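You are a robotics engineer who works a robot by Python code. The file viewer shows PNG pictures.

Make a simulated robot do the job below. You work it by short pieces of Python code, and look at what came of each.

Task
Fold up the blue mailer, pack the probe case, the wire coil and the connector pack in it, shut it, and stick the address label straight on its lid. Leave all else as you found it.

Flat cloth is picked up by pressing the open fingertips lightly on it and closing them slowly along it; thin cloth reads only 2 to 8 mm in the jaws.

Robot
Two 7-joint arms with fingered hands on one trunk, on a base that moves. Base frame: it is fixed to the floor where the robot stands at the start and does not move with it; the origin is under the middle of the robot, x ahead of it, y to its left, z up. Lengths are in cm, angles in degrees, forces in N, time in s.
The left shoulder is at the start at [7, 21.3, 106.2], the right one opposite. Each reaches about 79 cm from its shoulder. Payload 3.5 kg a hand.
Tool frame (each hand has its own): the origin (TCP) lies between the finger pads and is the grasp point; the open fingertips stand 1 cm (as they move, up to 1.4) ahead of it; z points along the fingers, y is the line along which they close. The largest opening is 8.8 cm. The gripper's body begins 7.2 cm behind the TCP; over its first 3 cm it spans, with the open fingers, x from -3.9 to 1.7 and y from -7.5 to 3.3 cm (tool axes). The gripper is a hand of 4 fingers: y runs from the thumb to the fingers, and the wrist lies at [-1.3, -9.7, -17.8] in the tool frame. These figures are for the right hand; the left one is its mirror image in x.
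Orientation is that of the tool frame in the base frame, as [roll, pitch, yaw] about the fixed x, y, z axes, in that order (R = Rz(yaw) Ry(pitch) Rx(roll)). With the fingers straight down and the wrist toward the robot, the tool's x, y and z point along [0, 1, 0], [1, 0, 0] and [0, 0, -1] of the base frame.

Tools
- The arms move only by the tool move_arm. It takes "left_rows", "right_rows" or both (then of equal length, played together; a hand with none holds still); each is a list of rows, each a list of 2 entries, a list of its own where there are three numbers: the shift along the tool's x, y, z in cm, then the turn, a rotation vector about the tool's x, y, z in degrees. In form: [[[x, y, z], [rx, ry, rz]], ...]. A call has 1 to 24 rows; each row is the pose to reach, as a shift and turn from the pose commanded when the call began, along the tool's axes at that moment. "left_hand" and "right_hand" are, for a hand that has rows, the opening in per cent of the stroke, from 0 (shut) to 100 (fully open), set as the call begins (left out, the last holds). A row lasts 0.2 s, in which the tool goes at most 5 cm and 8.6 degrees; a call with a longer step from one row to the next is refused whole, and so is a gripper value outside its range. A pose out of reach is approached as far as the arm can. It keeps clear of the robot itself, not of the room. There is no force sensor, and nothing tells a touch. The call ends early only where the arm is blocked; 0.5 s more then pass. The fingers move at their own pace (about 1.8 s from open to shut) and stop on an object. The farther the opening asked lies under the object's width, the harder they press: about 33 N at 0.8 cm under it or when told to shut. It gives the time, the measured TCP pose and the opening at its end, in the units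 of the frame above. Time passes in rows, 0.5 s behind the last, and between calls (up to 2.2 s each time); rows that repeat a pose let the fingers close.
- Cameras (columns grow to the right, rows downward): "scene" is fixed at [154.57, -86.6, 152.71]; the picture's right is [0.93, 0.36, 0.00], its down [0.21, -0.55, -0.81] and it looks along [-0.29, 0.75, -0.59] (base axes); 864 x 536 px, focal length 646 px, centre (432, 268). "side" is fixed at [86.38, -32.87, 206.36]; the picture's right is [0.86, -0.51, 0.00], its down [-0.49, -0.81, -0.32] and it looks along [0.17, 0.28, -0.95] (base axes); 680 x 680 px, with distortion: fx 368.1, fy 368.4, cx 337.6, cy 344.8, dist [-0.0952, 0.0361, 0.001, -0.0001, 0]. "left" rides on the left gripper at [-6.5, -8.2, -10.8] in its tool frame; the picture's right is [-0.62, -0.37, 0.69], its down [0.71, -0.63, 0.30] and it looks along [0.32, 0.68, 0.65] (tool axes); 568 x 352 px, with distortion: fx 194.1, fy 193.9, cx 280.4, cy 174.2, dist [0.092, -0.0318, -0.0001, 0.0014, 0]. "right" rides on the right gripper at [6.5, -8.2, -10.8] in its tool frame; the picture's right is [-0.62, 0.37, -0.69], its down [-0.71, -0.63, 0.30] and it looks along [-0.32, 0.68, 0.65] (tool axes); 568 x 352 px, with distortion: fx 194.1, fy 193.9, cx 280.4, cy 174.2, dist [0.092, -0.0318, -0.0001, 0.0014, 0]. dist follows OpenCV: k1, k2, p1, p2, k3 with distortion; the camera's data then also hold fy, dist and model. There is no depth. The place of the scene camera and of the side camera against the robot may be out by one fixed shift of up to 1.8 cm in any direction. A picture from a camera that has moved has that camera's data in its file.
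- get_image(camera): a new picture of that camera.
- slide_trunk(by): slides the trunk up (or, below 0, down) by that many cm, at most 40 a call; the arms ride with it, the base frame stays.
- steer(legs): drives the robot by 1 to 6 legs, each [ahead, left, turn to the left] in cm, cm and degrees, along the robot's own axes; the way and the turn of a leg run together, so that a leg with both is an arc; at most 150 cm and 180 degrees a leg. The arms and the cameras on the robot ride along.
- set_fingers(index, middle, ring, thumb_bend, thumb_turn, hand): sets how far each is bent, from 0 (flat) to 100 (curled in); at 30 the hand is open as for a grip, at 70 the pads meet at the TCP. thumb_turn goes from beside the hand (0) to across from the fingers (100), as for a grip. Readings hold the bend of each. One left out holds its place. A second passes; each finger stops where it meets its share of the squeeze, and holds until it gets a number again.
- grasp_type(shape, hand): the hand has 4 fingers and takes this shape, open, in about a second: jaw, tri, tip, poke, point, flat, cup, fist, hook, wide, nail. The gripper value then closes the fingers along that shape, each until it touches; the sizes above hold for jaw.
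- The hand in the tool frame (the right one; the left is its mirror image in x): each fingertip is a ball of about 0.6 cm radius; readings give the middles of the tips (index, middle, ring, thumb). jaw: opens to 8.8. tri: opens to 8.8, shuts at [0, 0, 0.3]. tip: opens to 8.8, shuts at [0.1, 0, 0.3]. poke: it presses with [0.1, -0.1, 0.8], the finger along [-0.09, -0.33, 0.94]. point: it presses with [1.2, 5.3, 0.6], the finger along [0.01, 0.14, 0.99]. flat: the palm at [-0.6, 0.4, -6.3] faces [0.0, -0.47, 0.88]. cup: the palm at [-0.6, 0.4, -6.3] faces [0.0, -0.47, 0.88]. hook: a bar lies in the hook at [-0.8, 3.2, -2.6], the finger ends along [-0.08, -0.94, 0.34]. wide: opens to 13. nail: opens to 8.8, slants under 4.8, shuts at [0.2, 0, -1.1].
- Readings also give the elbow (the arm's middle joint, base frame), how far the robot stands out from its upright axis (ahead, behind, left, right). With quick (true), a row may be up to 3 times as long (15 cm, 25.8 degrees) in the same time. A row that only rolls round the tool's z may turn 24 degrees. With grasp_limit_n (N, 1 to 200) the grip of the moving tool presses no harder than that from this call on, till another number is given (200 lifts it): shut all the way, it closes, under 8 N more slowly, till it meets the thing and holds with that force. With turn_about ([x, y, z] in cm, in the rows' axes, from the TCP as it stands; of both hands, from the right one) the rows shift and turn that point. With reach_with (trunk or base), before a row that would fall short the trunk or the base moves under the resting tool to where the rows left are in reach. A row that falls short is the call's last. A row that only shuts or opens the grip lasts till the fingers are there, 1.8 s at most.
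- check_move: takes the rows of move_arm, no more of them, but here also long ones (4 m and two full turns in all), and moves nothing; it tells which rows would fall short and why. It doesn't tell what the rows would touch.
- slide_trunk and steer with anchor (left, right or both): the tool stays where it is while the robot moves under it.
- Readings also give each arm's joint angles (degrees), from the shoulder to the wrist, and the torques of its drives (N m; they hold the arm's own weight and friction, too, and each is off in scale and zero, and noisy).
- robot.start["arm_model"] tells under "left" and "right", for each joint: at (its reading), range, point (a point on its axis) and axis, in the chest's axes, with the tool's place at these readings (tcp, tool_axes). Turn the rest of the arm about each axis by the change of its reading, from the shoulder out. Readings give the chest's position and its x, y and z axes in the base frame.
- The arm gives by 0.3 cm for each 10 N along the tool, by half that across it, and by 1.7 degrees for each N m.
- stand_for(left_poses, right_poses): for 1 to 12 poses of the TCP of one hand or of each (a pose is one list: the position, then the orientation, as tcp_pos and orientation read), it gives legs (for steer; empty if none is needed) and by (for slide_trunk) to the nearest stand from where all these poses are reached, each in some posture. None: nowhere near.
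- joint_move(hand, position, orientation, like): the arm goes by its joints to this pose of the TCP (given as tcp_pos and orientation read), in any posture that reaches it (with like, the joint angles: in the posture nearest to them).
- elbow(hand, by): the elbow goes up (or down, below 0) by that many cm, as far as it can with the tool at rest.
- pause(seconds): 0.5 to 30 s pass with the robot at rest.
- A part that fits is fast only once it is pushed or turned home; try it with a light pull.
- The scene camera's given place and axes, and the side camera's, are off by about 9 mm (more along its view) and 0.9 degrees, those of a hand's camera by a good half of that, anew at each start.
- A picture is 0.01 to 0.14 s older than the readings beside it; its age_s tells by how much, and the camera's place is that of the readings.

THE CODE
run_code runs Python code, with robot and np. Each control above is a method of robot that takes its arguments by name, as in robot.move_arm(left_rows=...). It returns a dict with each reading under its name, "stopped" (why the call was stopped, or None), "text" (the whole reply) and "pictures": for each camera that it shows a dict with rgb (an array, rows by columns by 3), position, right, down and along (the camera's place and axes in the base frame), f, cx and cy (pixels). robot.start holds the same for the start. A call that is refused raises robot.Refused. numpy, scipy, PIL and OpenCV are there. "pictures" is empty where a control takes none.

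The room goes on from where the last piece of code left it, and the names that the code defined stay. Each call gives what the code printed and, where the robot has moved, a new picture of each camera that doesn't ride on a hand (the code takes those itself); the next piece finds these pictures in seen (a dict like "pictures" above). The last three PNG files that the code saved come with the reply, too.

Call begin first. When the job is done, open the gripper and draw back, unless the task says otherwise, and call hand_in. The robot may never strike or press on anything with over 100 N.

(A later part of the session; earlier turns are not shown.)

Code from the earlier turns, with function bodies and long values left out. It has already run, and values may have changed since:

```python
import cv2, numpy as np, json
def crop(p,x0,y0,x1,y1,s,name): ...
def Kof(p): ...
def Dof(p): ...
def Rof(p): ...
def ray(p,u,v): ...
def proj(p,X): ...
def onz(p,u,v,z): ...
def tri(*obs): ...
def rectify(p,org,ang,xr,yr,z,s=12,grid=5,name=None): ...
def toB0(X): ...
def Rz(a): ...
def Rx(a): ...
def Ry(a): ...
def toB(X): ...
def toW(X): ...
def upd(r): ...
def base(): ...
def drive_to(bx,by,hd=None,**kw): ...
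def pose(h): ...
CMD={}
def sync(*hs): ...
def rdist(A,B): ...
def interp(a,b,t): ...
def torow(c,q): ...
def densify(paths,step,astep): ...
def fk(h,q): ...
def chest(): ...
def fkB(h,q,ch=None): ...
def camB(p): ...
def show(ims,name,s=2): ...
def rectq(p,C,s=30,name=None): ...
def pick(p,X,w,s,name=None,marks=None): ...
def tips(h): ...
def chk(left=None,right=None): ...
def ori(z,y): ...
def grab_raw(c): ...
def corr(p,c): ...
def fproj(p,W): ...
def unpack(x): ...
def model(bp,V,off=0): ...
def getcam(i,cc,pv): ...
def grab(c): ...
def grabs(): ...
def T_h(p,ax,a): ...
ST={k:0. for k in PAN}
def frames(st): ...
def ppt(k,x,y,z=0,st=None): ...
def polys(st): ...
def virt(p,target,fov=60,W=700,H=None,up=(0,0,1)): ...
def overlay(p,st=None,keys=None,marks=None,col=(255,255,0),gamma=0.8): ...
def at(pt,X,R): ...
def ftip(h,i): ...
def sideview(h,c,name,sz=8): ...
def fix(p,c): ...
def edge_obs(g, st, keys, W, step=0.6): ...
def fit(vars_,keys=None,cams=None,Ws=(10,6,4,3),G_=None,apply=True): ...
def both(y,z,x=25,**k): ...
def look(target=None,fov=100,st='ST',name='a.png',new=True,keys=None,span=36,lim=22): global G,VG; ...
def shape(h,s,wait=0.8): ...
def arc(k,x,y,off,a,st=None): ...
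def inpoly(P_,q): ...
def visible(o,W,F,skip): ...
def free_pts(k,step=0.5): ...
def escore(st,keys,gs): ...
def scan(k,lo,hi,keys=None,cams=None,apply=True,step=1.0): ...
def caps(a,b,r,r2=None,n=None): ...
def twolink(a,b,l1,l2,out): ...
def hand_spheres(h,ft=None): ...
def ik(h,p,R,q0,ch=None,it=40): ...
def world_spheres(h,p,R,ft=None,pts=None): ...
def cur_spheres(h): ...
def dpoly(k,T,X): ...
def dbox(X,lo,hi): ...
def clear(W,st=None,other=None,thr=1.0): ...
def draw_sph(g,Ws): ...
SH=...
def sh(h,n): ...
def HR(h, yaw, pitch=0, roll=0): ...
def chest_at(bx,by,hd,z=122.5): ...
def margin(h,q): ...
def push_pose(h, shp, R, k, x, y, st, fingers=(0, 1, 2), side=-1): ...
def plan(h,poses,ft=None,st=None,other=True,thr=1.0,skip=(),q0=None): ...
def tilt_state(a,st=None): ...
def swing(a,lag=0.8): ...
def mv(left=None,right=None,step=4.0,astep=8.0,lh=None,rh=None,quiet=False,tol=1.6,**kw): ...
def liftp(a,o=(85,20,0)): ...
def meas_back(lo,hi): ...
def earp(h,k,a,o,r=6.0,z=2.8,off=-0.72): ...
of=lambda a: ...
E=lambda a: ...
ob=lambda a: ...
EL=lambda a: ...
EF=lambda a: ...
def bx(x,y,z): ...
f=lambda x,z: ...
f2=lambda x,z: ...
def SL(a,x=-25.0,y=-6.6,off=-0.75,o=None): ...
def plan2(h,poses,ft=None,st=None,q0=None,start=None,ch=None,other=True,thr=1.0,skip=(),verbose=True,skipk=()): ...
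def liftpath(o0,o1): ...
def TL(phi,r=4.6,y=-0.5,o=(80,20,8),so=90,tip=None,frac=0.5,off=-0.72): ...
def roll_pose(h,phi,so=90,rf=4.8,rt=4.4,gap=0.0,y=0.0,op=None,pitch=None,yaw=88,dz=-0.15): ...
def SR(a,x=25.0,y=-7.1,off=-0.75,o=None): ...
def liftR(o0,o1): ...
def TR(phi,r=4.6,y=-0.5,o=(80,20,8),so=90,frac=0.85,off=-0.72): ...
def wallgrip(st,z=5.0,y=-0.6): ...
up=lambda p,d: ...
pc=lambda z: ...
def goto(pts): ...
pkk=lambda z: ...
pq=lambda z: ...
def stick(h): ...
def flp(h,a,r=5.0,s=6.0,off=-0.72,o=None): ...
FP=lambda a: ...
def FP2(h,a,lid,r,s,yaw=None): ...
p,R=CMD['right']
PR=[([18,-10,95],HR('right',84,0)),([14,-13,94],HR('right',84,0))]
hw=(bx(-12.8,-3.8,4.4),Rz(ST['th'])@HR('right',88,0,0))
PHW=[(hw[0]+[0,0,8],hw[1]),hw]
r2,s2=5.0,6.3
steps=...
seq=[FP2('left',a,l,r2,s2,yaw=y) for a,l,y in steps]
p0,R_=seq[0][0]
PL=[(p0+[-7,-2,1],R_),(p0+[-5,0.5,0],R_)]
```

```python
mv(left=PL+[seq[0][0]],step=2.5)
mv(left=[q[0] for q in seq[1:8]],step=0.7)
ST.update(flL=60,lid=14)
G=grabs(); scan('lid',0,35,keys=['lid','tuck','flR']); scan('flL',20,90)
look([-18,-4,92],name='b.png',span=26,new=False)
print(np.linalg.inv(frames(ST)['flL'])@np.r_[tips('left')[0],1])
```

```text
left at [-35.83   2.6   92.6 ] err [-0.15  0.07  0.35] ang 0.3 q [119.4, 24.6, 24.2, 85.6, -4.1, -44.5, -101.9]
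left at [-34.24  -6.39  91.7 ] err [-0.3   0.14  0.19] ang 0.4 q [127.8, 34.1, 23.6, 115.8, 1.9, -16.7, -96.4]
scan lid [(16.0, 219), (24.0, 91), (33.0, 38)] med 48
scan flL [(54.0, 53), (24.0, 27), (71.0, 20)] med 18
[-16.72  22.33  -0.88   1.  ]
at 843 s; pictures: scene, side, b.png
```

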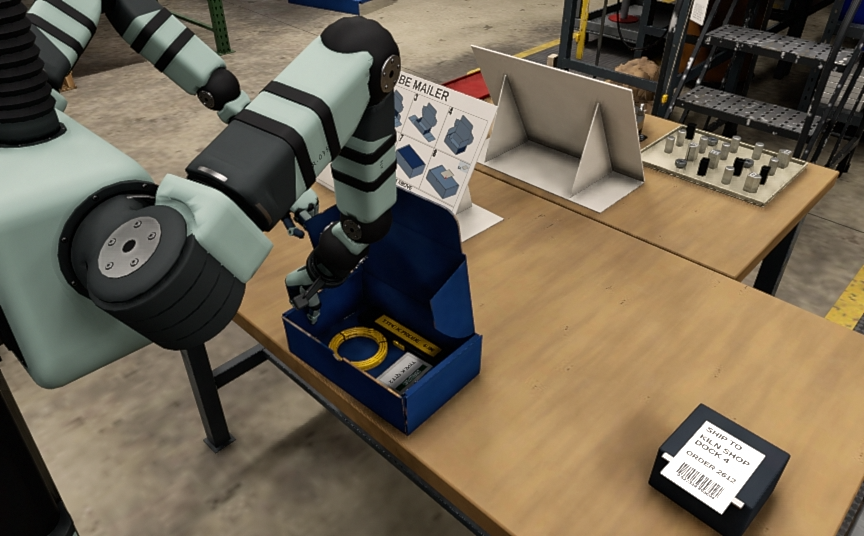

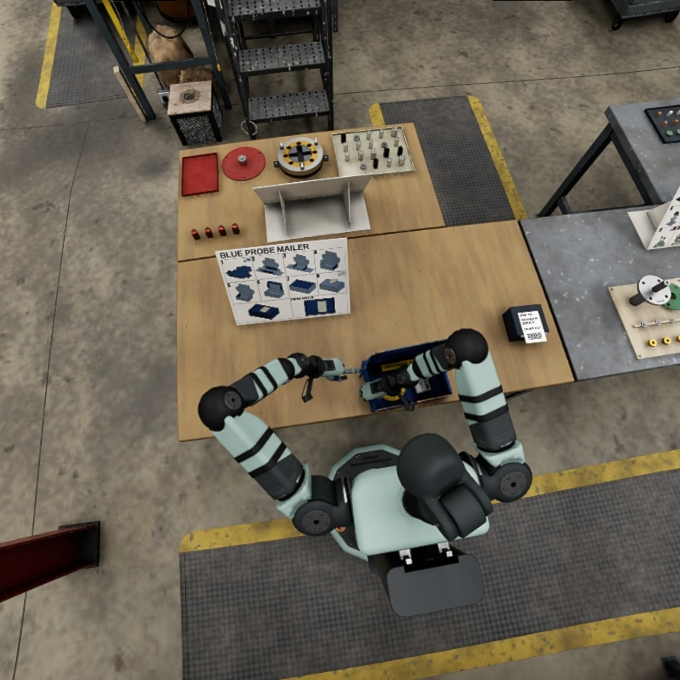

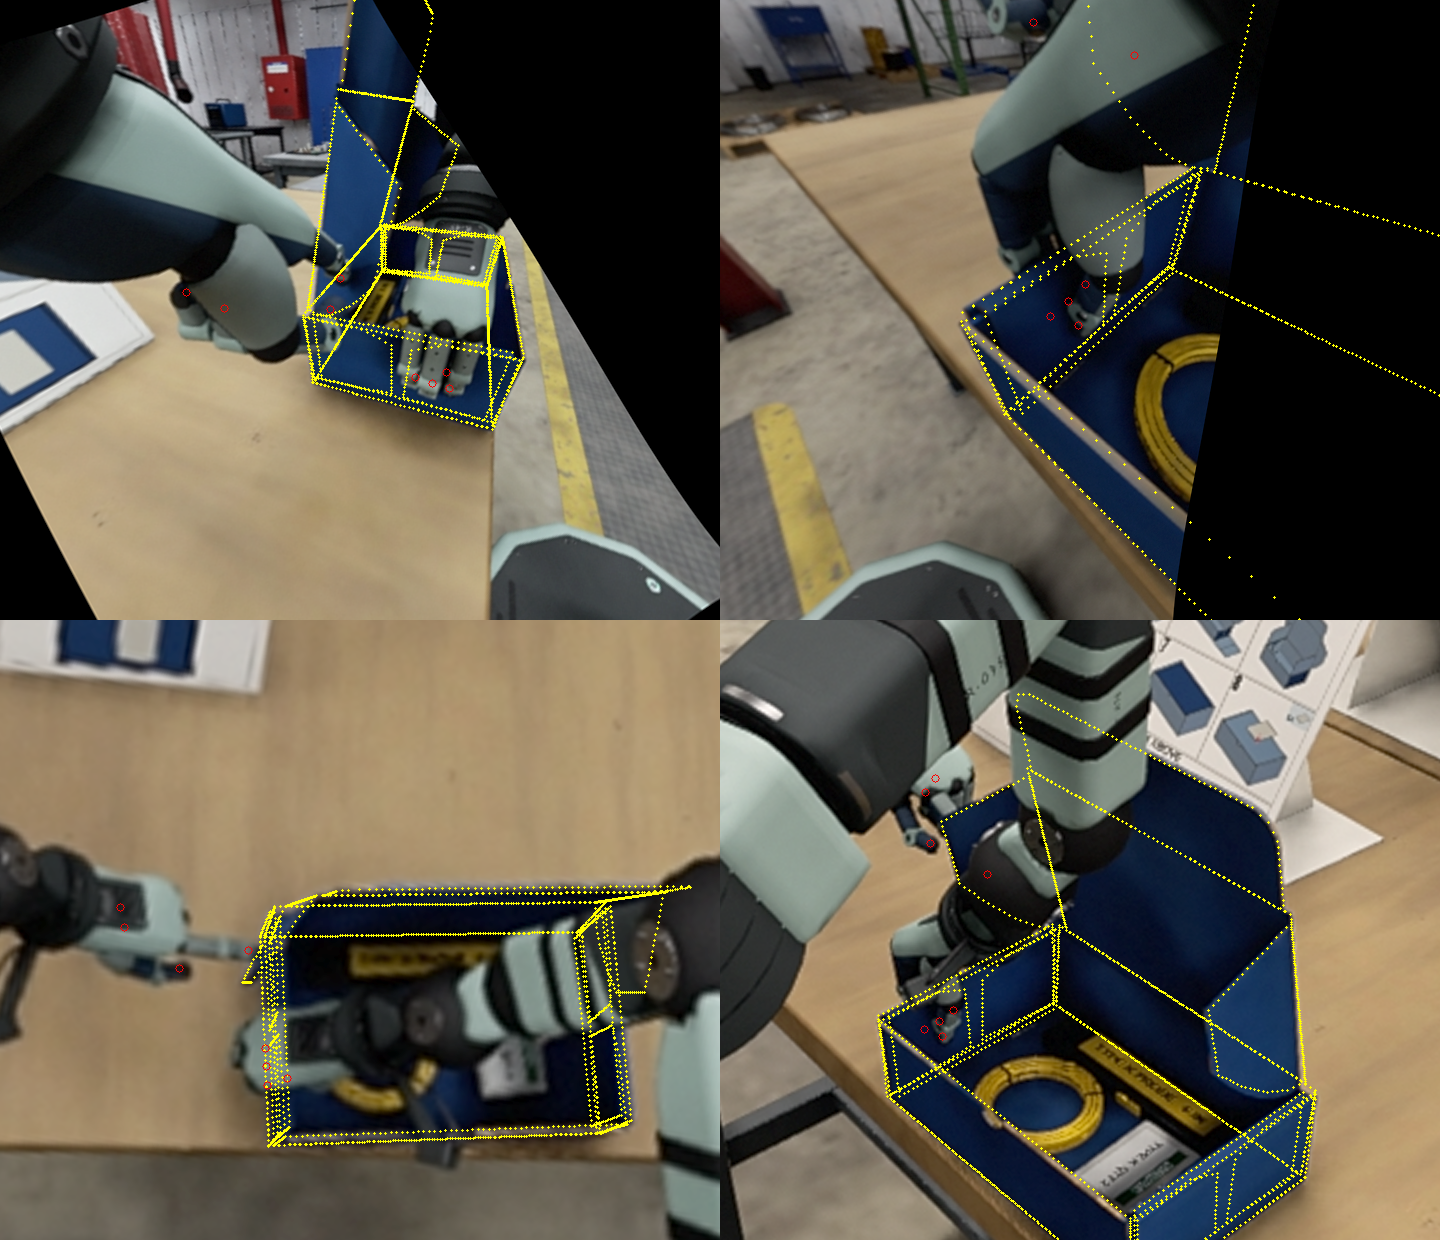

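```python
mv(left=[q[0] for q in seq[8:]]+[seq[-1][0]]*2,step=0.7)
ST.update(flL=143,lid=0)
G=grabs(); scan('lid',-8,15,keys=['lid','tuck','flR']); scan('flL',115,160)
look([-18,-4,92],name='a.png',span=26,new=False)
mv(left=[FP2('left',a,2,r2,s2,yaw=y)[0] for a,y in ((134,76),(120,79),(105,81),(90,83),(70,86))],step=1.2)
p,R=CMD['left']; mv(left=(p+[-7,1,1],R))
ST.update(flL=93)
G=grabs(); scan('lid',-5,22,keys=['lid','tuck','flR']); scan('flL',70,115)
look([-18,-4,92],name='b.png',span=26,new=False)
```

```text
left at [-27.08  -6.21  92.62] err [-0.12 -0.03  0.13] ang 0.3 q [125.8, 26.0, 32.7, 119.7, 5.2, -0.1, -75.3]
scan lid [(-2.0, 227), (12.0, 43)] med 74
scan flL [(135.0, 23), (143.0, 22), (139.0, 20)] med 13
left at [-33.32  -5.92  92.61] err [-0.08 -0.04  0.15] ang 0.2 q [129.1, 32.2, 23.9, 115.4, 1.4, -16.9, -93.3]
left at [-40.35  -4.89  93.63] err [-0.11 -0.02  0.17] ang 0.2 q [134.0, 40.1, 16.7, 111.7, 2.6, -26.9, -101.6]
scan lid [(0.0, 268), (22.0, 49), (19.0, 45)] med 68
scan flL [(81.0, 36), (94.0, 35), (73.0, 28)] med 26
at 849 s; pictures: scene, side, a.png, b.png
```

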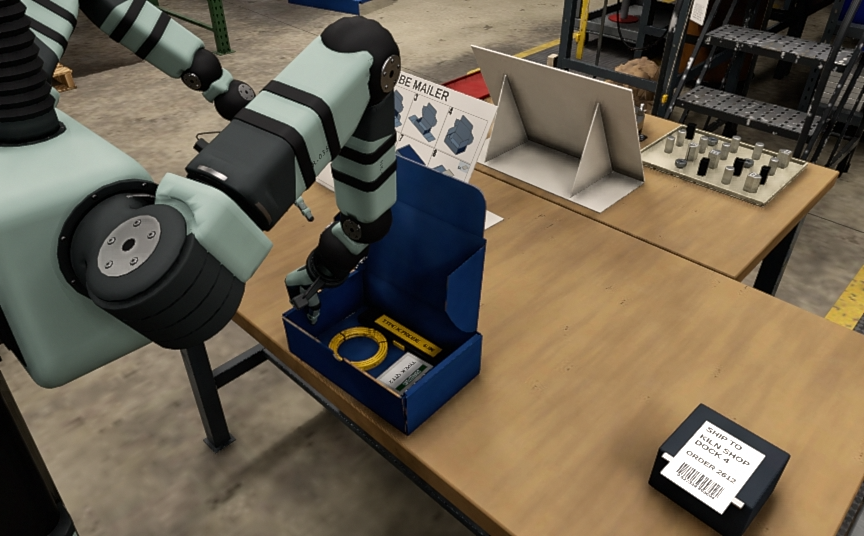

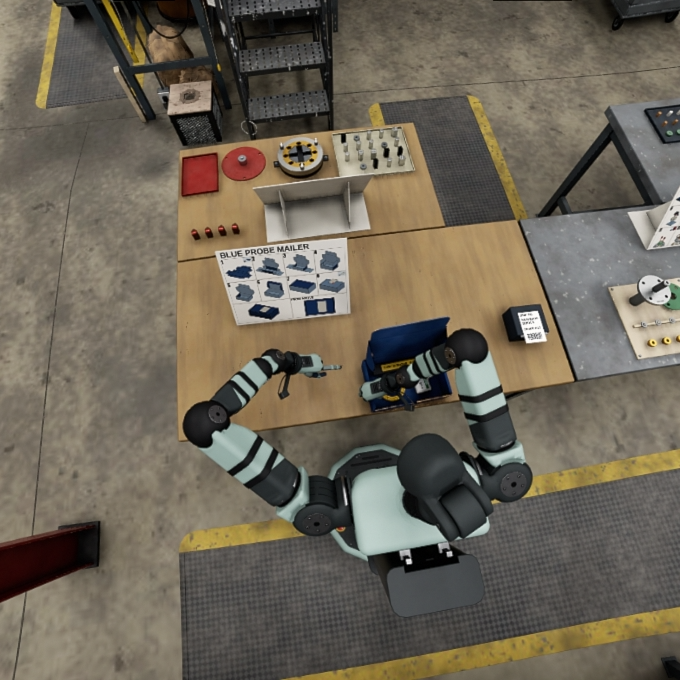

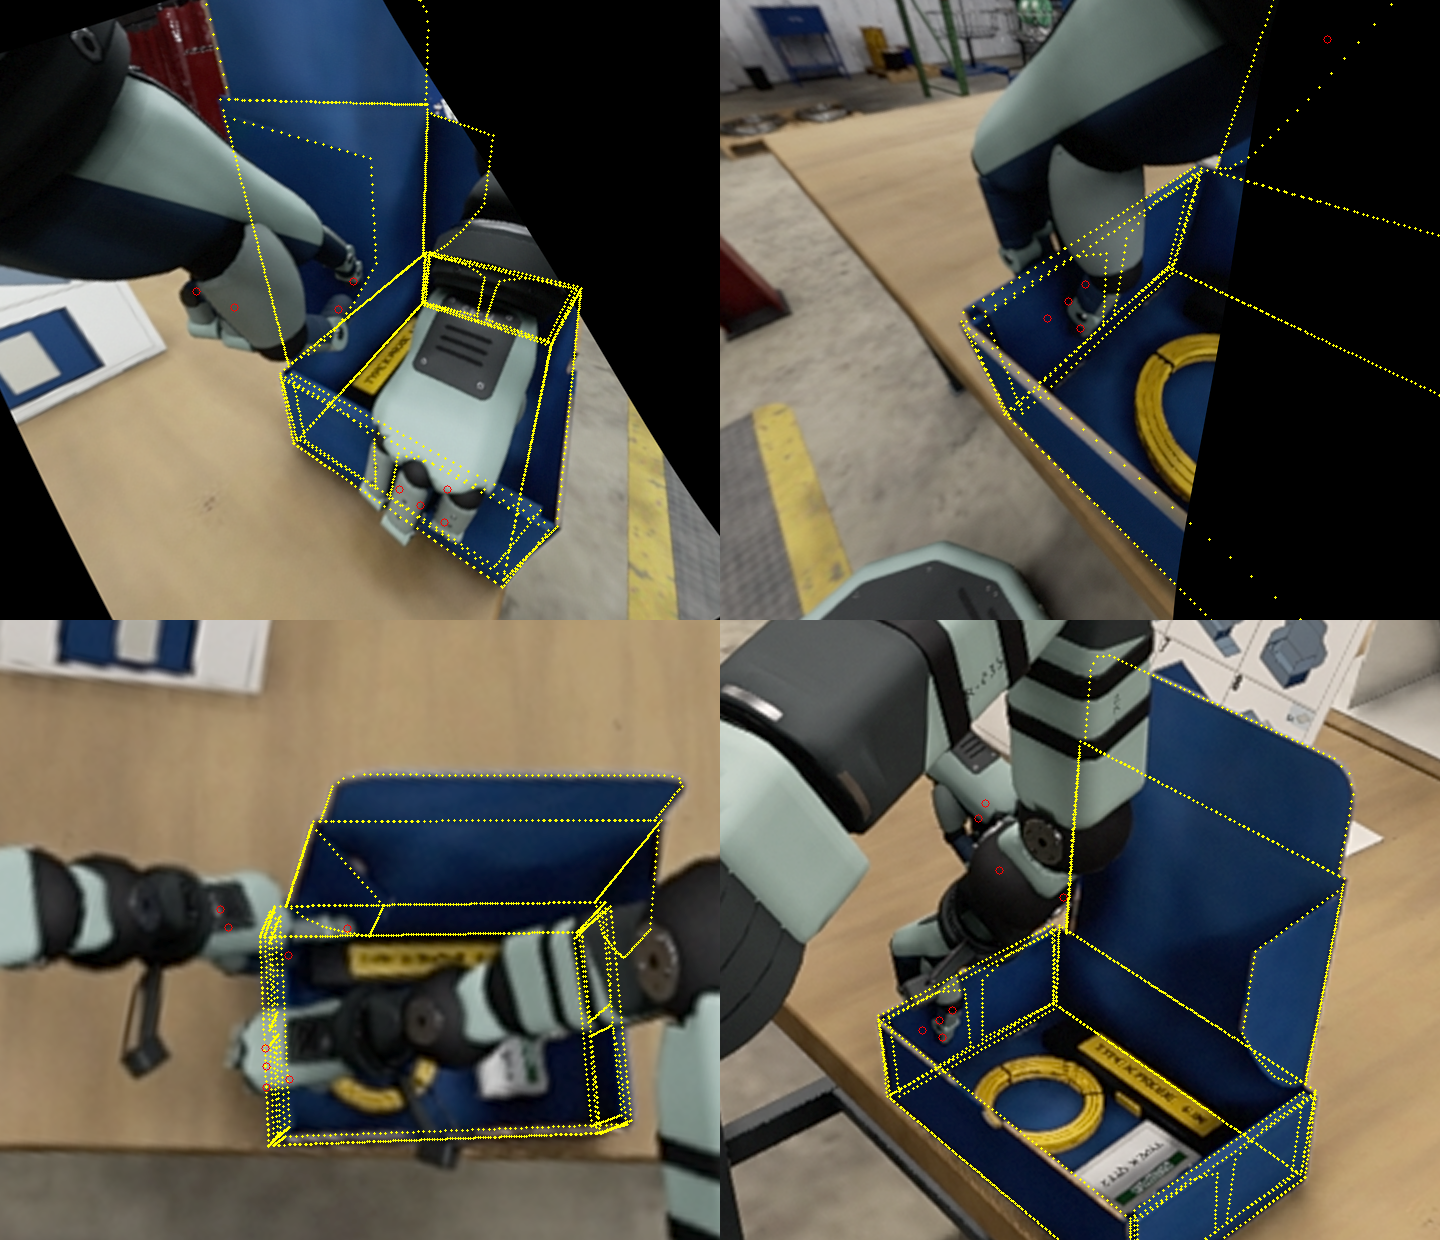

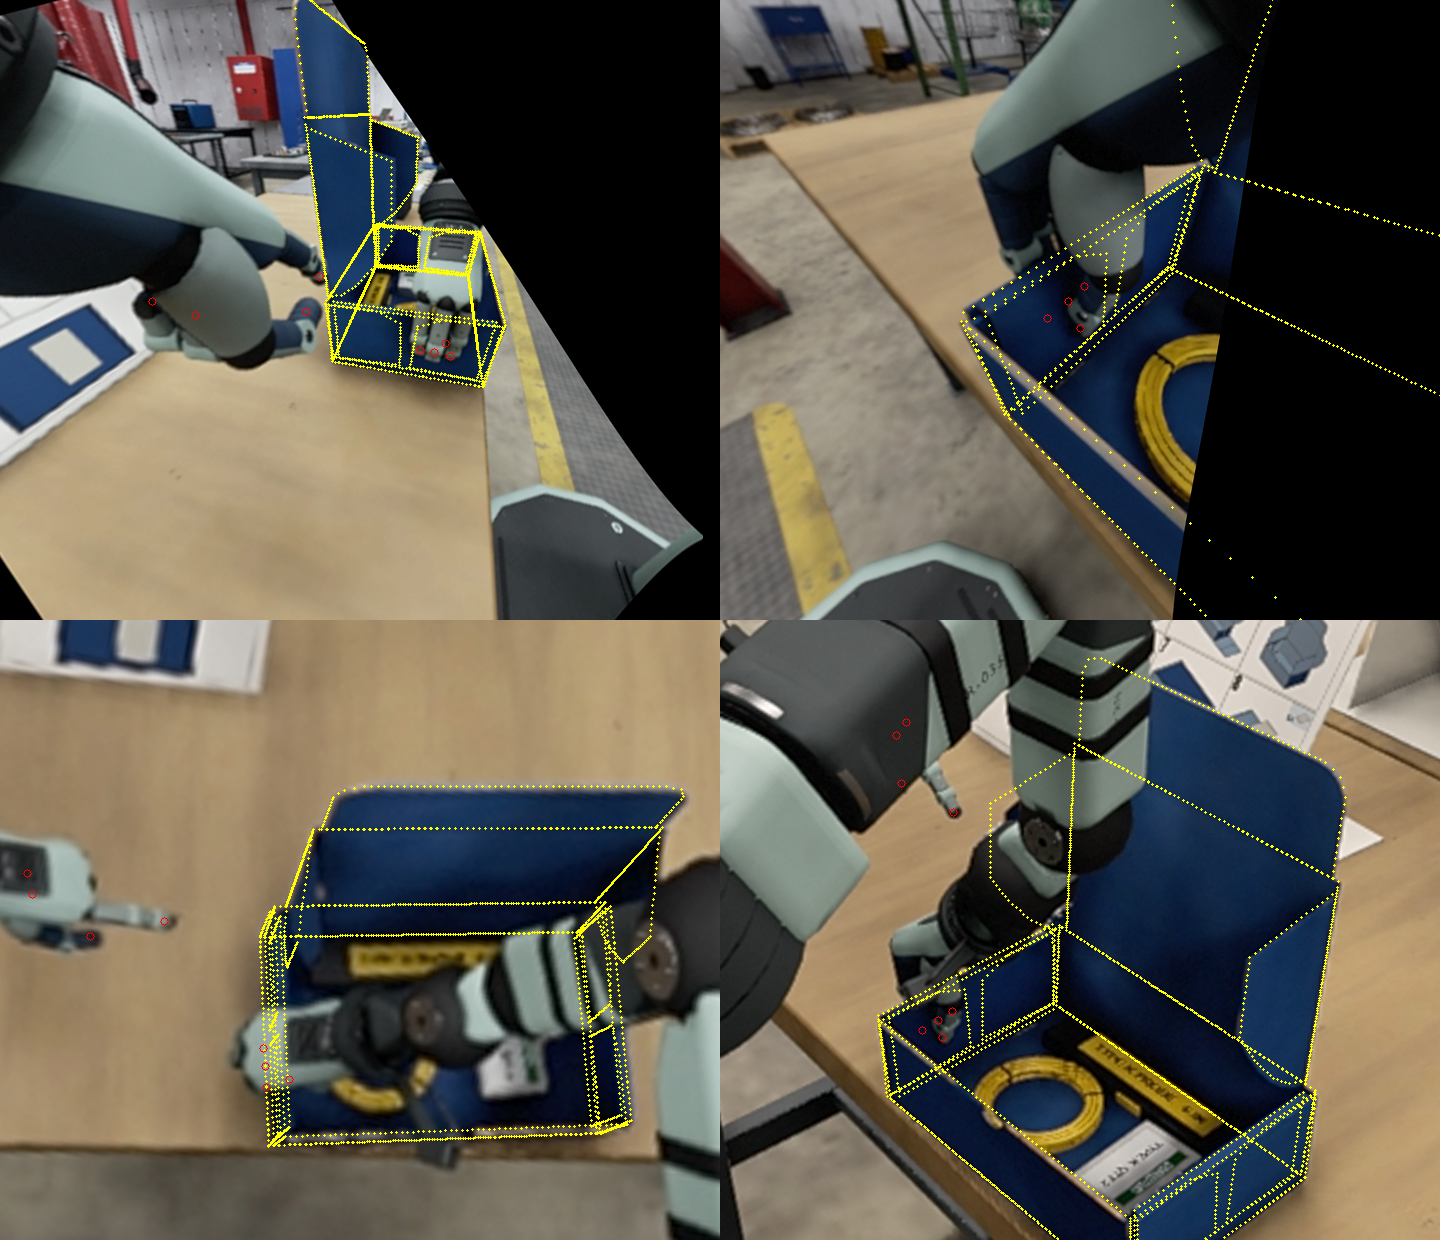

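```python
ST['flL']=94
mv(right=[hw]*3,rh=45)
mv(right=[(hw[0]+[0,0,7],hw[1]),([-12,-17,94],HR('right',70,5))],step=2.5)
IDXr=sh('right','jaw')[0]
def TK(t,r=5.8,off=-0.72,x=1.0,o=(28,30,0),lid=None):
    st=dict(ST); st['tuck']=t
    if lid is not None: st['lid']=lid
    return at(IDXr,ppt('tuck',x,31.75+r,off,st),Rz(ST['th'])@HR('right',*o)),st
def SUP(s=12.2,off=0.7,x=0.0,o=(27,38,0)):
    return at(sh('left','stick')[0],ppt('lid',x,15.85+s,off),Rz(ST['th'])@HR('left',*o))
T=[TK(0,9.5,-3.0),TK(0,5.9,-2.8)]+[TK(t) for t in (0,20,40,60,80,95)]
for b in ((-11,-58,90),(-11,-62,90),(-11,-66,90)):
  for z in (116,121,126,131):
    ch=chest_at(*b,z=z)
    r1,q=plan2('right',[t[0] for t in T],start=T[0][0],q0=[120,30,-10,100,-30,-10,-60],ch=ch,thr=None,verbose=False)
    r2,q2=plan2('left',[SUP(off=6),SUP()],start=SUP(off=6),q0=[100,40,10,100,-30,-10,-80],ch=ch,thr=None,verbose=False)
    print(b,z,r1,q.round(),r2,q2.round())
```

```text
right at [-23.04 -13.8   84.7 ] err [ 0.28  0.17 -0.1 ] ang 0.3 q [120.2, -9.1, 13.2, 116.4, -28.6, 6.7, -78.6]
right at [-11.9  -16.86  93.94] err [ 0.1   0.14 -0.06] ang 0.3 q [139.6, 14.2, -3.8, 145.2, -34.5, 12.6, -89.1]
(-11, -58, 90) 116 {'e': np.float64(0.0), 'm': 6, 'el': (116, 137)} [149.   5.  13. 138. -24.  48. -39.] {'e': np.float64(0.0), 'm': 2, 'el': (125, 134)} [  91.   36.   49.  125.  -44.   59. -110.]
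(-11, -58, 90) 121 {'e': np.float64(0.0), 'm': 8, 'el': (117, 135)} [135.  10.  13. 136. -34.  54. -56.] {'e': np.float64(0.0), 'm': 2, 'el': (118, 126)} [  83.   32.   46.  118.  -56.   55. -117.]
(-11, -58, 90) 126 {'e': np.float64(0.0), 'm': 12, 'el': (116, 131)} [120.  11.  12. 131. -49.  57. -75.] {'e': np.float64(0.0), 'm': 2, 'el': (109, 117)} [  77.   28.   42.  109.  -62.   51. -117.]
(-11, -58, 90) 131 {'e': np.float64(0.0), 'm': 17, 'el': (112, 126)} [107.  10.  10. 124. -61.  57. -86.] {'e': np.float64(0.0), 'm': 2, 'el': (98, 106)} [  71.   24.   39.   99.  -64.   48. -113.]
(-11, -62, 90) 116 {'e': np.float64(0.0), 'm': 14, 'el': (106, 129)} [146.   6.  13. 129. -22.  42. -36.] {'e': np.float64(0.0), 'm': 16, 'el': (117, 127)} [103.  30.  40. 117. -30.  56. -84.]
(-11, -62, 90) 121 {'e': np.float64(0.0), 'm': 16, 'el': (107, 127)} [135.   8.  13. 127. -28.  48. -48.] {'e': np.float64(0.0), 'm': 16, 'el': (110, 119)} [ 93.  27.  39. 111. -43.  54. -94.]
(-11, -62, 90) 126 {'e': np.float64(0.0), 'm': 20, 'el': (106, 123)} [123.   9.  12. 123. -37.  52. -59.] {'e': np.float64(0.0), 'm': 13, 'el': (102, 111)} [ 84.  25.  39. 102. -50.  50. -99.]
(-11, -62, 90) 131 {'e': np.float64(0.0), 'm': 25, 'el': (102, 118)} [112.   9.  11. 117. -46.  53. -68.] {'e': np.float64(0.0), 'm': 14, 'el': (92, 100)} [ 75.  22.  39.  92. -53.  47. -99.]
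(-11, -66, 90) 116 {'e': np.float64(0.0), 'm': 22, 'el': (95, 120)} [143.   6.  14. 120. -20.  37. -35.] {'e': np.float64(0.0), 'm': 23, 'el': (108, 120)} [106.  26.  40. 109. -22.  51. -72.]
(-11, -66, 90) 121 {'e': np.float64(0.0), 'm': 25, 'el': (96, 118)} [133.   7.  13. 118. -25.  42. -43.] {'e': np.float64(0.0), 'm': 30, 'el': (102, 113)} [ 95.  25.  40. 103. -32.  49. -82.]
(-11, -66, 90) 126 {'e': np.float64(0.0), 'm': 29, 'el': (95, 114)} [123.   8.  13. 114. -31.  46. -51.] {'e': np.float64(0.0), 'm': 29, 'el': (94, 104)} [ 86.  23.  40.  95. -39.  46. -87.]
(-11, -66, 90) 131 {'e': np.float64(0.0), 'm': 30, 'el': (92, 109)} [112.   8.  13. 109. -36.  47. -58.] {'e': np.float64(0.0), 'm': 27, 'el': (84, 94)} [ 77.  20.  40.  84. -43.  43. -88.]
at 853 s; pictures: scene, side
```

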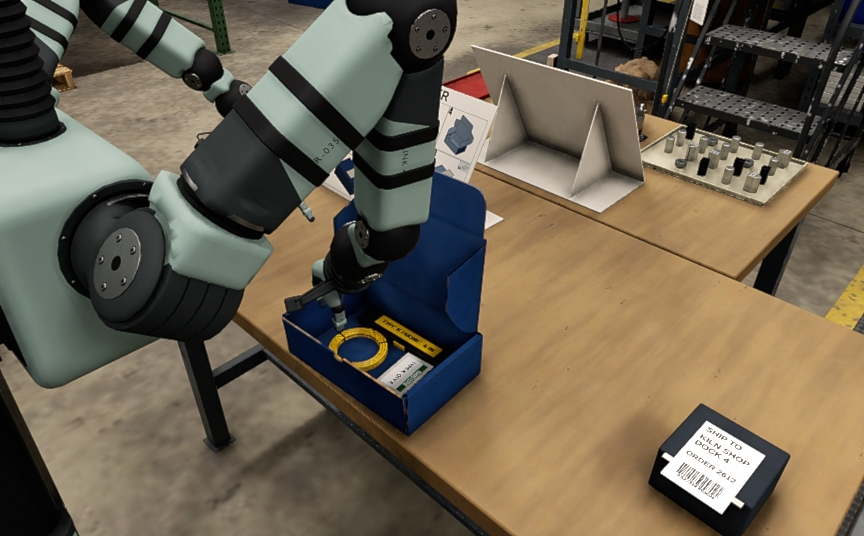

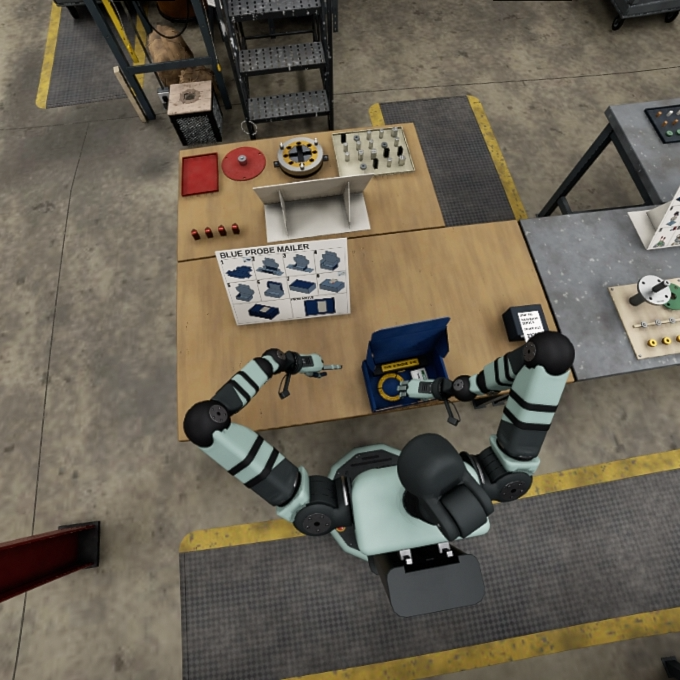

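```python
upd(robot.slide_trunk(by=6.5)); drive_to(-11,-66,90); sync()
print(pose('left')[0],pose('right')[0],chest()[0])
G=grabs(); fit(['x','y','th','lid'],keys=['soL','soR','lid','tuck','flR','back'])
T=[TK(0,9.8,-3.0),TK(0,5.9,-2.9)]+[TK(t) for t in (0,20,40,60,80,95)]
p0,R_=T[0][0]
PR=[([-1,-22,106],HR('right',50,20)),(p0+[2,-7,1.5],R_),(p0,R_),T[1][0]]
PL=[([-24,-22,97],HR('left',55,20)),SUP(off=9),SUP(off=3)]
print(plan2('right',PR,ft=sh('right','jaw'),thr=2)); print(plan2('left',PL,thr=2,other=None))
chk(left=PL,right=PR[:3]); 
q_,e_,pts_=ik('left',*SUP(),np.array([86,23,40,95,-39,46,-87.])); oth=world_spheres('left',*SUP(),sh('left','stick'),pts_)
print(plan2('right',[t[0] for t in T],st=[t[1] for t in T],ft=sh('right','jaw'),other=oth,thr=2,start=T[0][0],q0=[123,8,13,100,-31,46,-51]))
print(clear(oth,T[-1][1],thr=2.5))
```

```text
base [-10.54 -66.23  90.36]
[-29.5  -18.43 100.2 ] [ -1.28 -30.45 100.5 ] [-10.88 -61.33 125.83]
fit {'x': -10.43, 'y': -9.14, 'th': 1.74, 'lid': 0.73} rms 0.82 {'back': 43, 'lid': 68, 'tuck': 72, 'soL': 68, 'soR': 51, 'flR': 37}
0 [ -1. -22. 106.] e0.8 m2 [134, -8, -29, 142, -82, 22, -80] []
1 [ -5.2  -6.9 112.8] e0.0 m2 [146, -21, -12, 120, -46, 41, -20] []
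2 [ -7.2   0.1 111.3] e0.0 m2 [137, -21, -11, 101, -36, 35, -8] []
3 [ -7.2  -0.2 107.4] e0.0 m2 [131, -21, -11, 101, -35, 39, -10] [(0.2, 'index', 'tuck'), (1.2, 'ring', 'tuck'), (1.7, 'middle', 'tuck')]
({'e': np.float64(0.8), 'm': 2, 'el': (100, 142)}, array([131.26, -20.55, -10.98, 100.76, -34.9 ,  39.47, -10.45]))
0 [-24. -22.  97.] e0.0 m13 [118, 57, 19, 131, -16, 11, -104] []
1 [-13.5 -13.3  94.1] e0.0 m14 [74, 30, 45, 113, -64, 49, -124] []
2 [-13.7  -7.3  93.8] e0.0 m30 [79, 30, 48, 103, -45, 45, -104] []
({'e': np.float64(0.0), 'm': 13, 'el': (102, 130)}, array([  78.95,   29.57,   48.48,  102.73,  -44.66,   45.31, -104.14]))
every row is in reach
left fingertips at the last pose, as now bent (base frame): [[121.4, -13.5, 100.3], [113.8, -17.9, 97.1], [112.6, -17.3, 97.4], [118.6, -17.2, 97.9]]
right fingertips at the last pose, as now bent (base frame): [[125.0, -9.6, 112.4], [126.5, -9.4, 112.4], [127.8, -9.4, 112.7], [126.1, -14.1, 109.8]]
0 [ -7.2   0.1 111.3] e0.0 m33 [133, 10, 21, 103, -12, 27, -35] []
1 [ -7.2  -0.2 107.4] e0.0 m32 [128, 10, 20, 102, -15, 32, -39] [(0.2, 'index', 'tuck'), (1.2, 'ring', 'tuck'), (1.7, 'middle', 'tuck')]
2 [ -7.2  -2.4 107.4] e0.0 m33 [129, 11, 19, 108, -16, 35, -40] [(-0.6, 'index', 'tuck'), (-0.3, 'ring', 'tuck'), (-0.0, 'middle', 'tuck')]
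3 [ -7.1  -4.4 107.4] e0.0 m31 [131, 11, 19, 113, -17, 38, -41] [(-0.6, 'index', 'tuck'), (0.3, 'ring', 'tuck'), (0.5, 'middle', 'tuck')]
4 [ -7.   -6.3 106.7] e0.0 m27 [131, 12, 18, 117, -18, 42, -43] [(-0.2, 'index', 'tuck'), (0.6, 'middle', 'tuck'), (0.8, 'ring', 'tuck')]
5 [ -7.   -7.8 105.4] e0.0 m24 [129, 12, 18, 119, -22, 45, -47] [(0.0, 'index', 'tuck'), (0.4, 'middle', 'tuck'), (0.9, 'ring', 'tuck')]
6 [ -7.   -8.8 103.6] e0.0 m23 [126, 12, 17, 120, -26, 48, -51] [(0.0, 'index', 'tuck'), (0.2, 'middle', 'tuck'), (0.5, 'ring', 'tuck')]
7 [ -6.9  -9.2 102.1] e0.0 m24 [123, 11, 16, 119, -29, 50, -54] [(-0.1, 'middle', 'tuck'), (0.0, 'index', 'tuck'), (0.2, 'ring', 'tuck')]
({'e': np.float64(0.0), 'm': 23, 'el': (102, 120)}, array([122.88,  11.18,  15.69, 119.37, -29.21,  49.76, -54.27]))
[(0.0, 'index', 'lid'), (1.7, 'palm', 'tuck'), (2.1, 'index', 'tuck'), (2.1, 'middle', 'tuck'), (2.1, 'ring', 'tuck')]
at 857 s; pictures: scene, side
```

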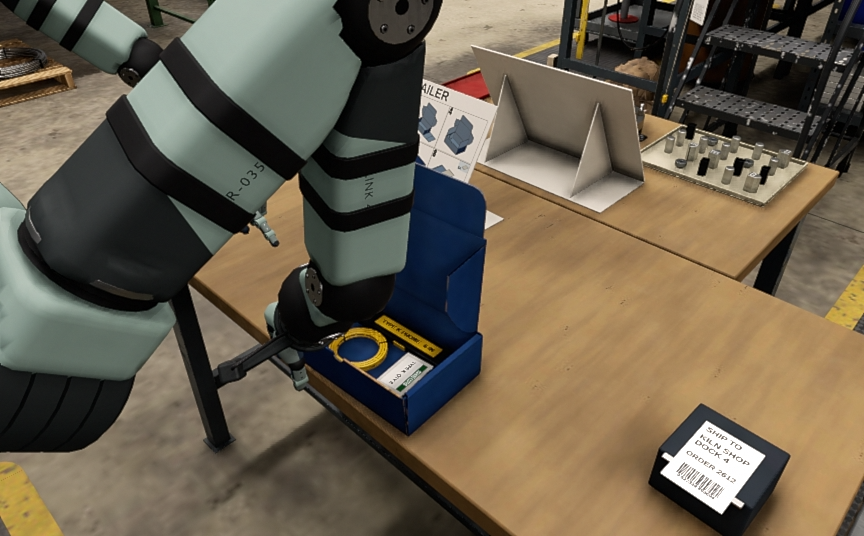

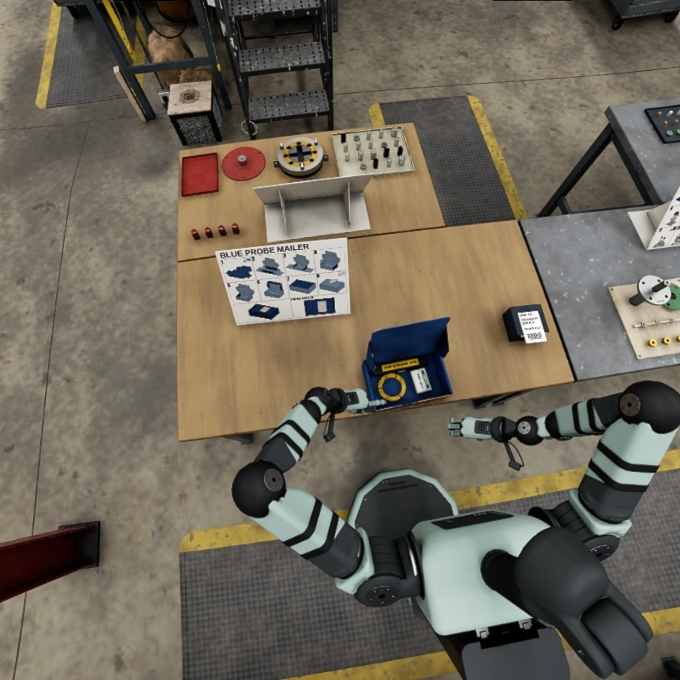

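```python
import inspect
print(ST)
print(pose('left'),pose('right'),base())
```

```text
{'bottom': 0.0, 'front': 87.5, 'back': np.float64(86.8478095737061), 'lid': np.float64(0.7259880670335617), 'tuck': 0, 'efR': 90, 'ebR': 90, 'flR': 96.0, 'soR': 90, 'sbR': 90, 'siR': 90, 'efL': 90, 'ebL': 90, 'flL': 94, 'soL': 90, 'sbL': 90, 'siL': 90, 'x': np.float64(-10.431444816768096), 'y': np.float64(-9.13629891659847), 'th': np.float64(1.739450949347691), 'z': 80.4, 'rx': 0, 'ry': 0}
(array([-29.5 , -18.43, 100.2 ]), array([[-0.12,  0.99, -0.  ],
       [ 0.99,  0.12, -0.  ],
       [-0.  , -0.  , -1.  ]])) (array([ -1.28, -30.45, 100.5 ]), array([[-0.34, -0.94, -0.08],
       [-0.94,  0.34,  0.02],
       [ 0.01,  0.09, -1.  ]])) [-10.54 -66.23  90.36]
at 857 s; pictures: none, as the robot has not moved
```

```python
look(target=[-10,-5,95],span=40)
print(PR); print(PL); print(SUP()); print(TK(0)[0]); print(IDXr); print(SH)
```

```text
[([-1, -22, 106], array([[-0.64, -0.72, -0.26],
       [-0.77,  0.6 ,  0.22],
       [ 0.  ,  0.34, -0.94]])), (array([ -5.23,  -6.93, 112.81]), array([[-0.87, -0.43, -0.25],
       [-0.5 ,  0.75,  0.43],
       [ 0.  ,  0.5 , -0.87]])), (array([ -7.23,   0.07, 111.31]), array([[-0.87, -0.43, -0.25],
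       [-0.5 ,  0.75,  0.43],
       [ 0.  ,  0.5 , -0.87]])), (array([ -7.22,  -0.19, 107.42]), array([[-0.87, -0.43, -0.25],
       [-0.5 ,  0.75,  0.43],
       [ 0.  ,  0.5 , -0.87]]))]
[([-24, -22, 97], array([[-0.57,  0.77,  0.28],
       [ 0.82,  0.54,  0.2 ],
       [ 0.  ,  0.34, -0.94]])), (array([-13.48, -13.26,  94.08]), array([[-0.9 ,  0.34,  0.26],
       [ 0.43,  0.71,  0.56],
       [ 0.  ,  0.62, -0.79]])), (array([-13.66,  -7.26,  93.83]), array([[-0.9 ,  0.34,  0.26],
       [ 0.43,  0.71,  0.56],
       [ 0.  ,  0.62, -0.79]]))]
(array([-13.73,  -4.97,  93.73]), array([[-0.9 ,  0.34,  0.26],
       [ 0.43,  0.71,  0.56],
       [ 0.  ,  0.62, -0.79]]))
(array([ -7.15,  -2.38, 107.41]), array([[-0.87, -0.43, -0.25],
       [-0.5 ,  0.75,  0.43],
       [ 0.  ,  0.5 , -0.87]]))
[0.5 4.9 0.2]
{'flat': [[0.9, 7.9, -1.7], [-0.9, 8.95, -1.6], [-2.75, 8.2, -1.9], [3.4, 4.7, -3.9]], 'jaw': [[0.5, 4.9, 0.2], [-0.9, 5, 0.3], [-2.3, 5, 0], [0, -5, 0.1]], 'shut': [[0.5, 0.6, 0.3], [-0.9, 0.6, 0.3], [-2.3, 0.6, 0], [0, -0.7, 0.3]], 'claw': [[0.5, 4.9, 0.2], [-0.9, 5, 0.3], [-2.3, 5, 0], [3.4, 3.84, -4.5]], 'thumb': [[0.35, -0.58, -4.75], [-0.81, -0.46, -4.76], [-2.12, -0.82, -5.27], [0, -5.05, 0.1]], 'point': [[1.11, 4.9, 0.2], [-0.79, -0.61, -4.84], [-2.09, -0.82, -5.31], [1.47, 2.62, -2.33]], 'stick': [[0.93, 8.08, -1.97], [-0.74, -1.33, -4.13], [-1.91, -1.89, -3.75], [1.95, 3.03, -3.01]]}
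at 857 s; pictures: a.png
```

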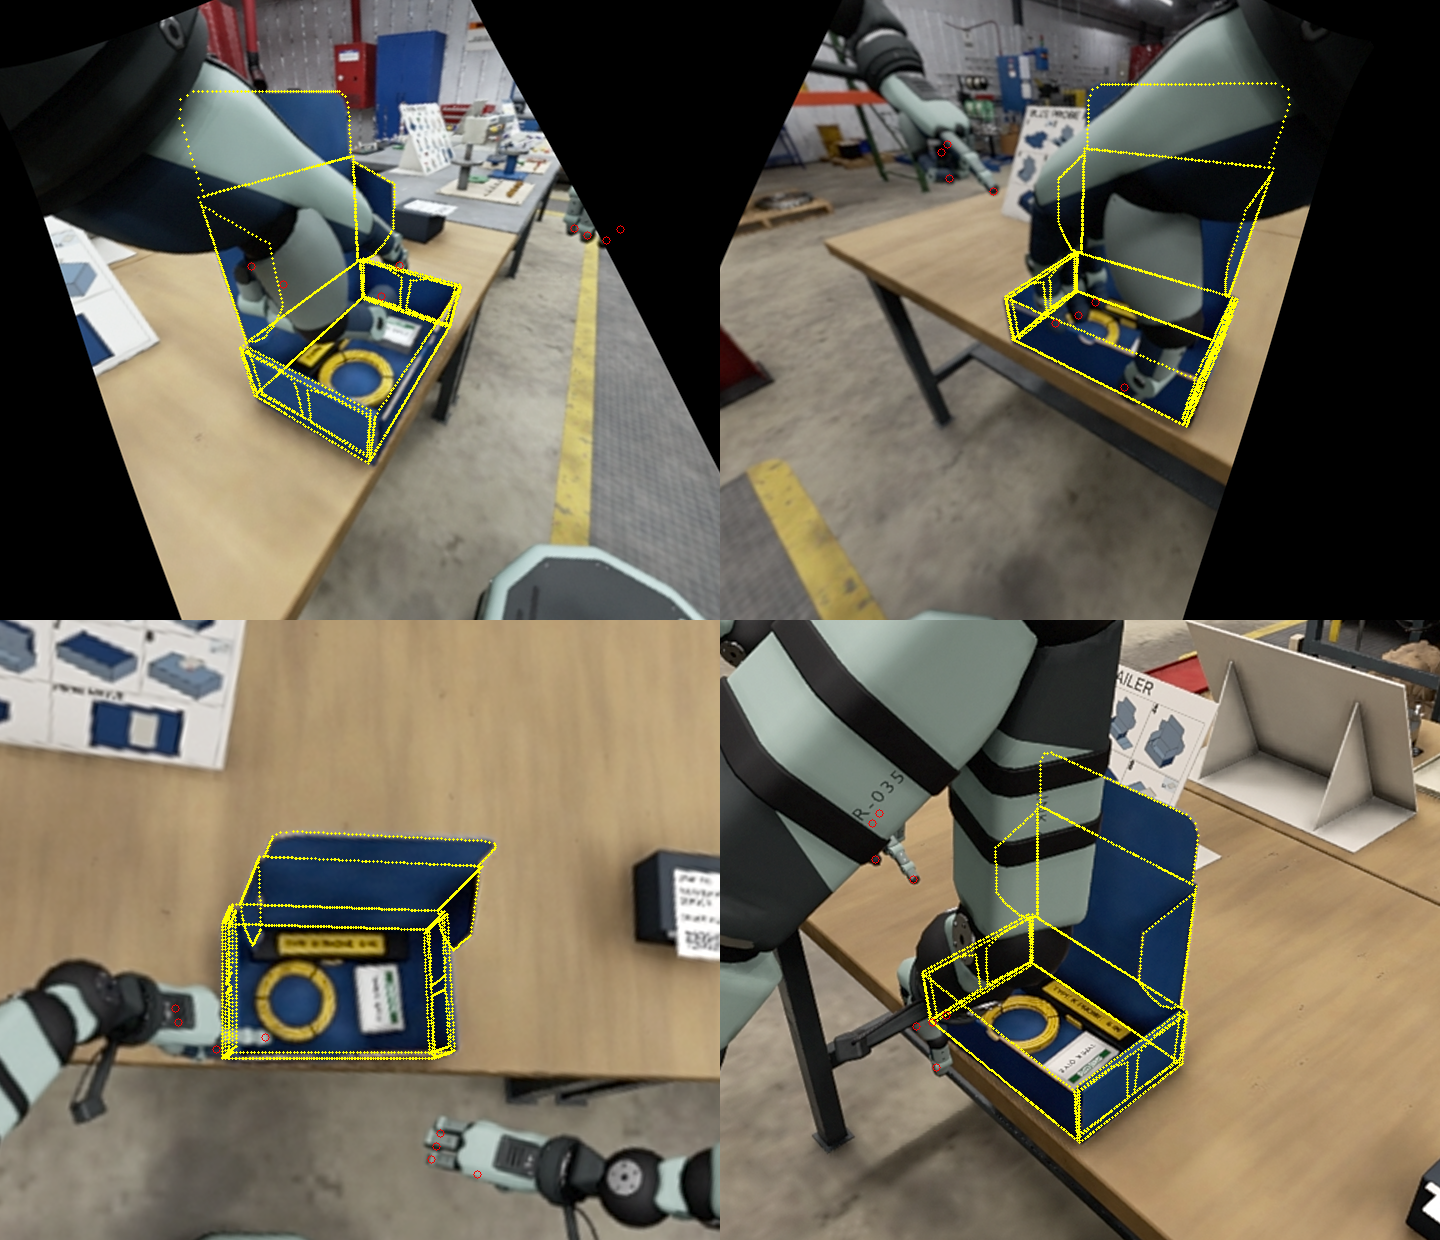

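```python
mv(right=PR[:3],rh=100)
mv(left=PL)
look(target=[-10,-3,100],span=28)
print(tips('left'),tips('right'))
```

```text
right at [ -7.33   0.05 111.61] err [-0.1  -0.02  0.3 ] ang 0.5 q [136.3, 4.8, 14.2, 103.9, -17.0, 29.0, -30.5]
left at [-13.92  -7.34  93.67] err [-0.26 -0.08 -0.16] ang 0.4 q [80.5, 28.9, 45.8, 103.5, -46.1, 46.3, -103.4]
[[-10.79  -3.11 100.2 ]
 [-16.11 -10.03  97.07]
 [-17.49  -9.96  97.43]
 [-11.96  -7.59  97.78]] [[ -9.62   3.53 113.41]
 [ -8.57   4.37 113.57]
 [ -7.29   4.91 113.82]
 [ -5.    -3.58 108.72]]
at 863 s; pictures: scene, side, a.png
```

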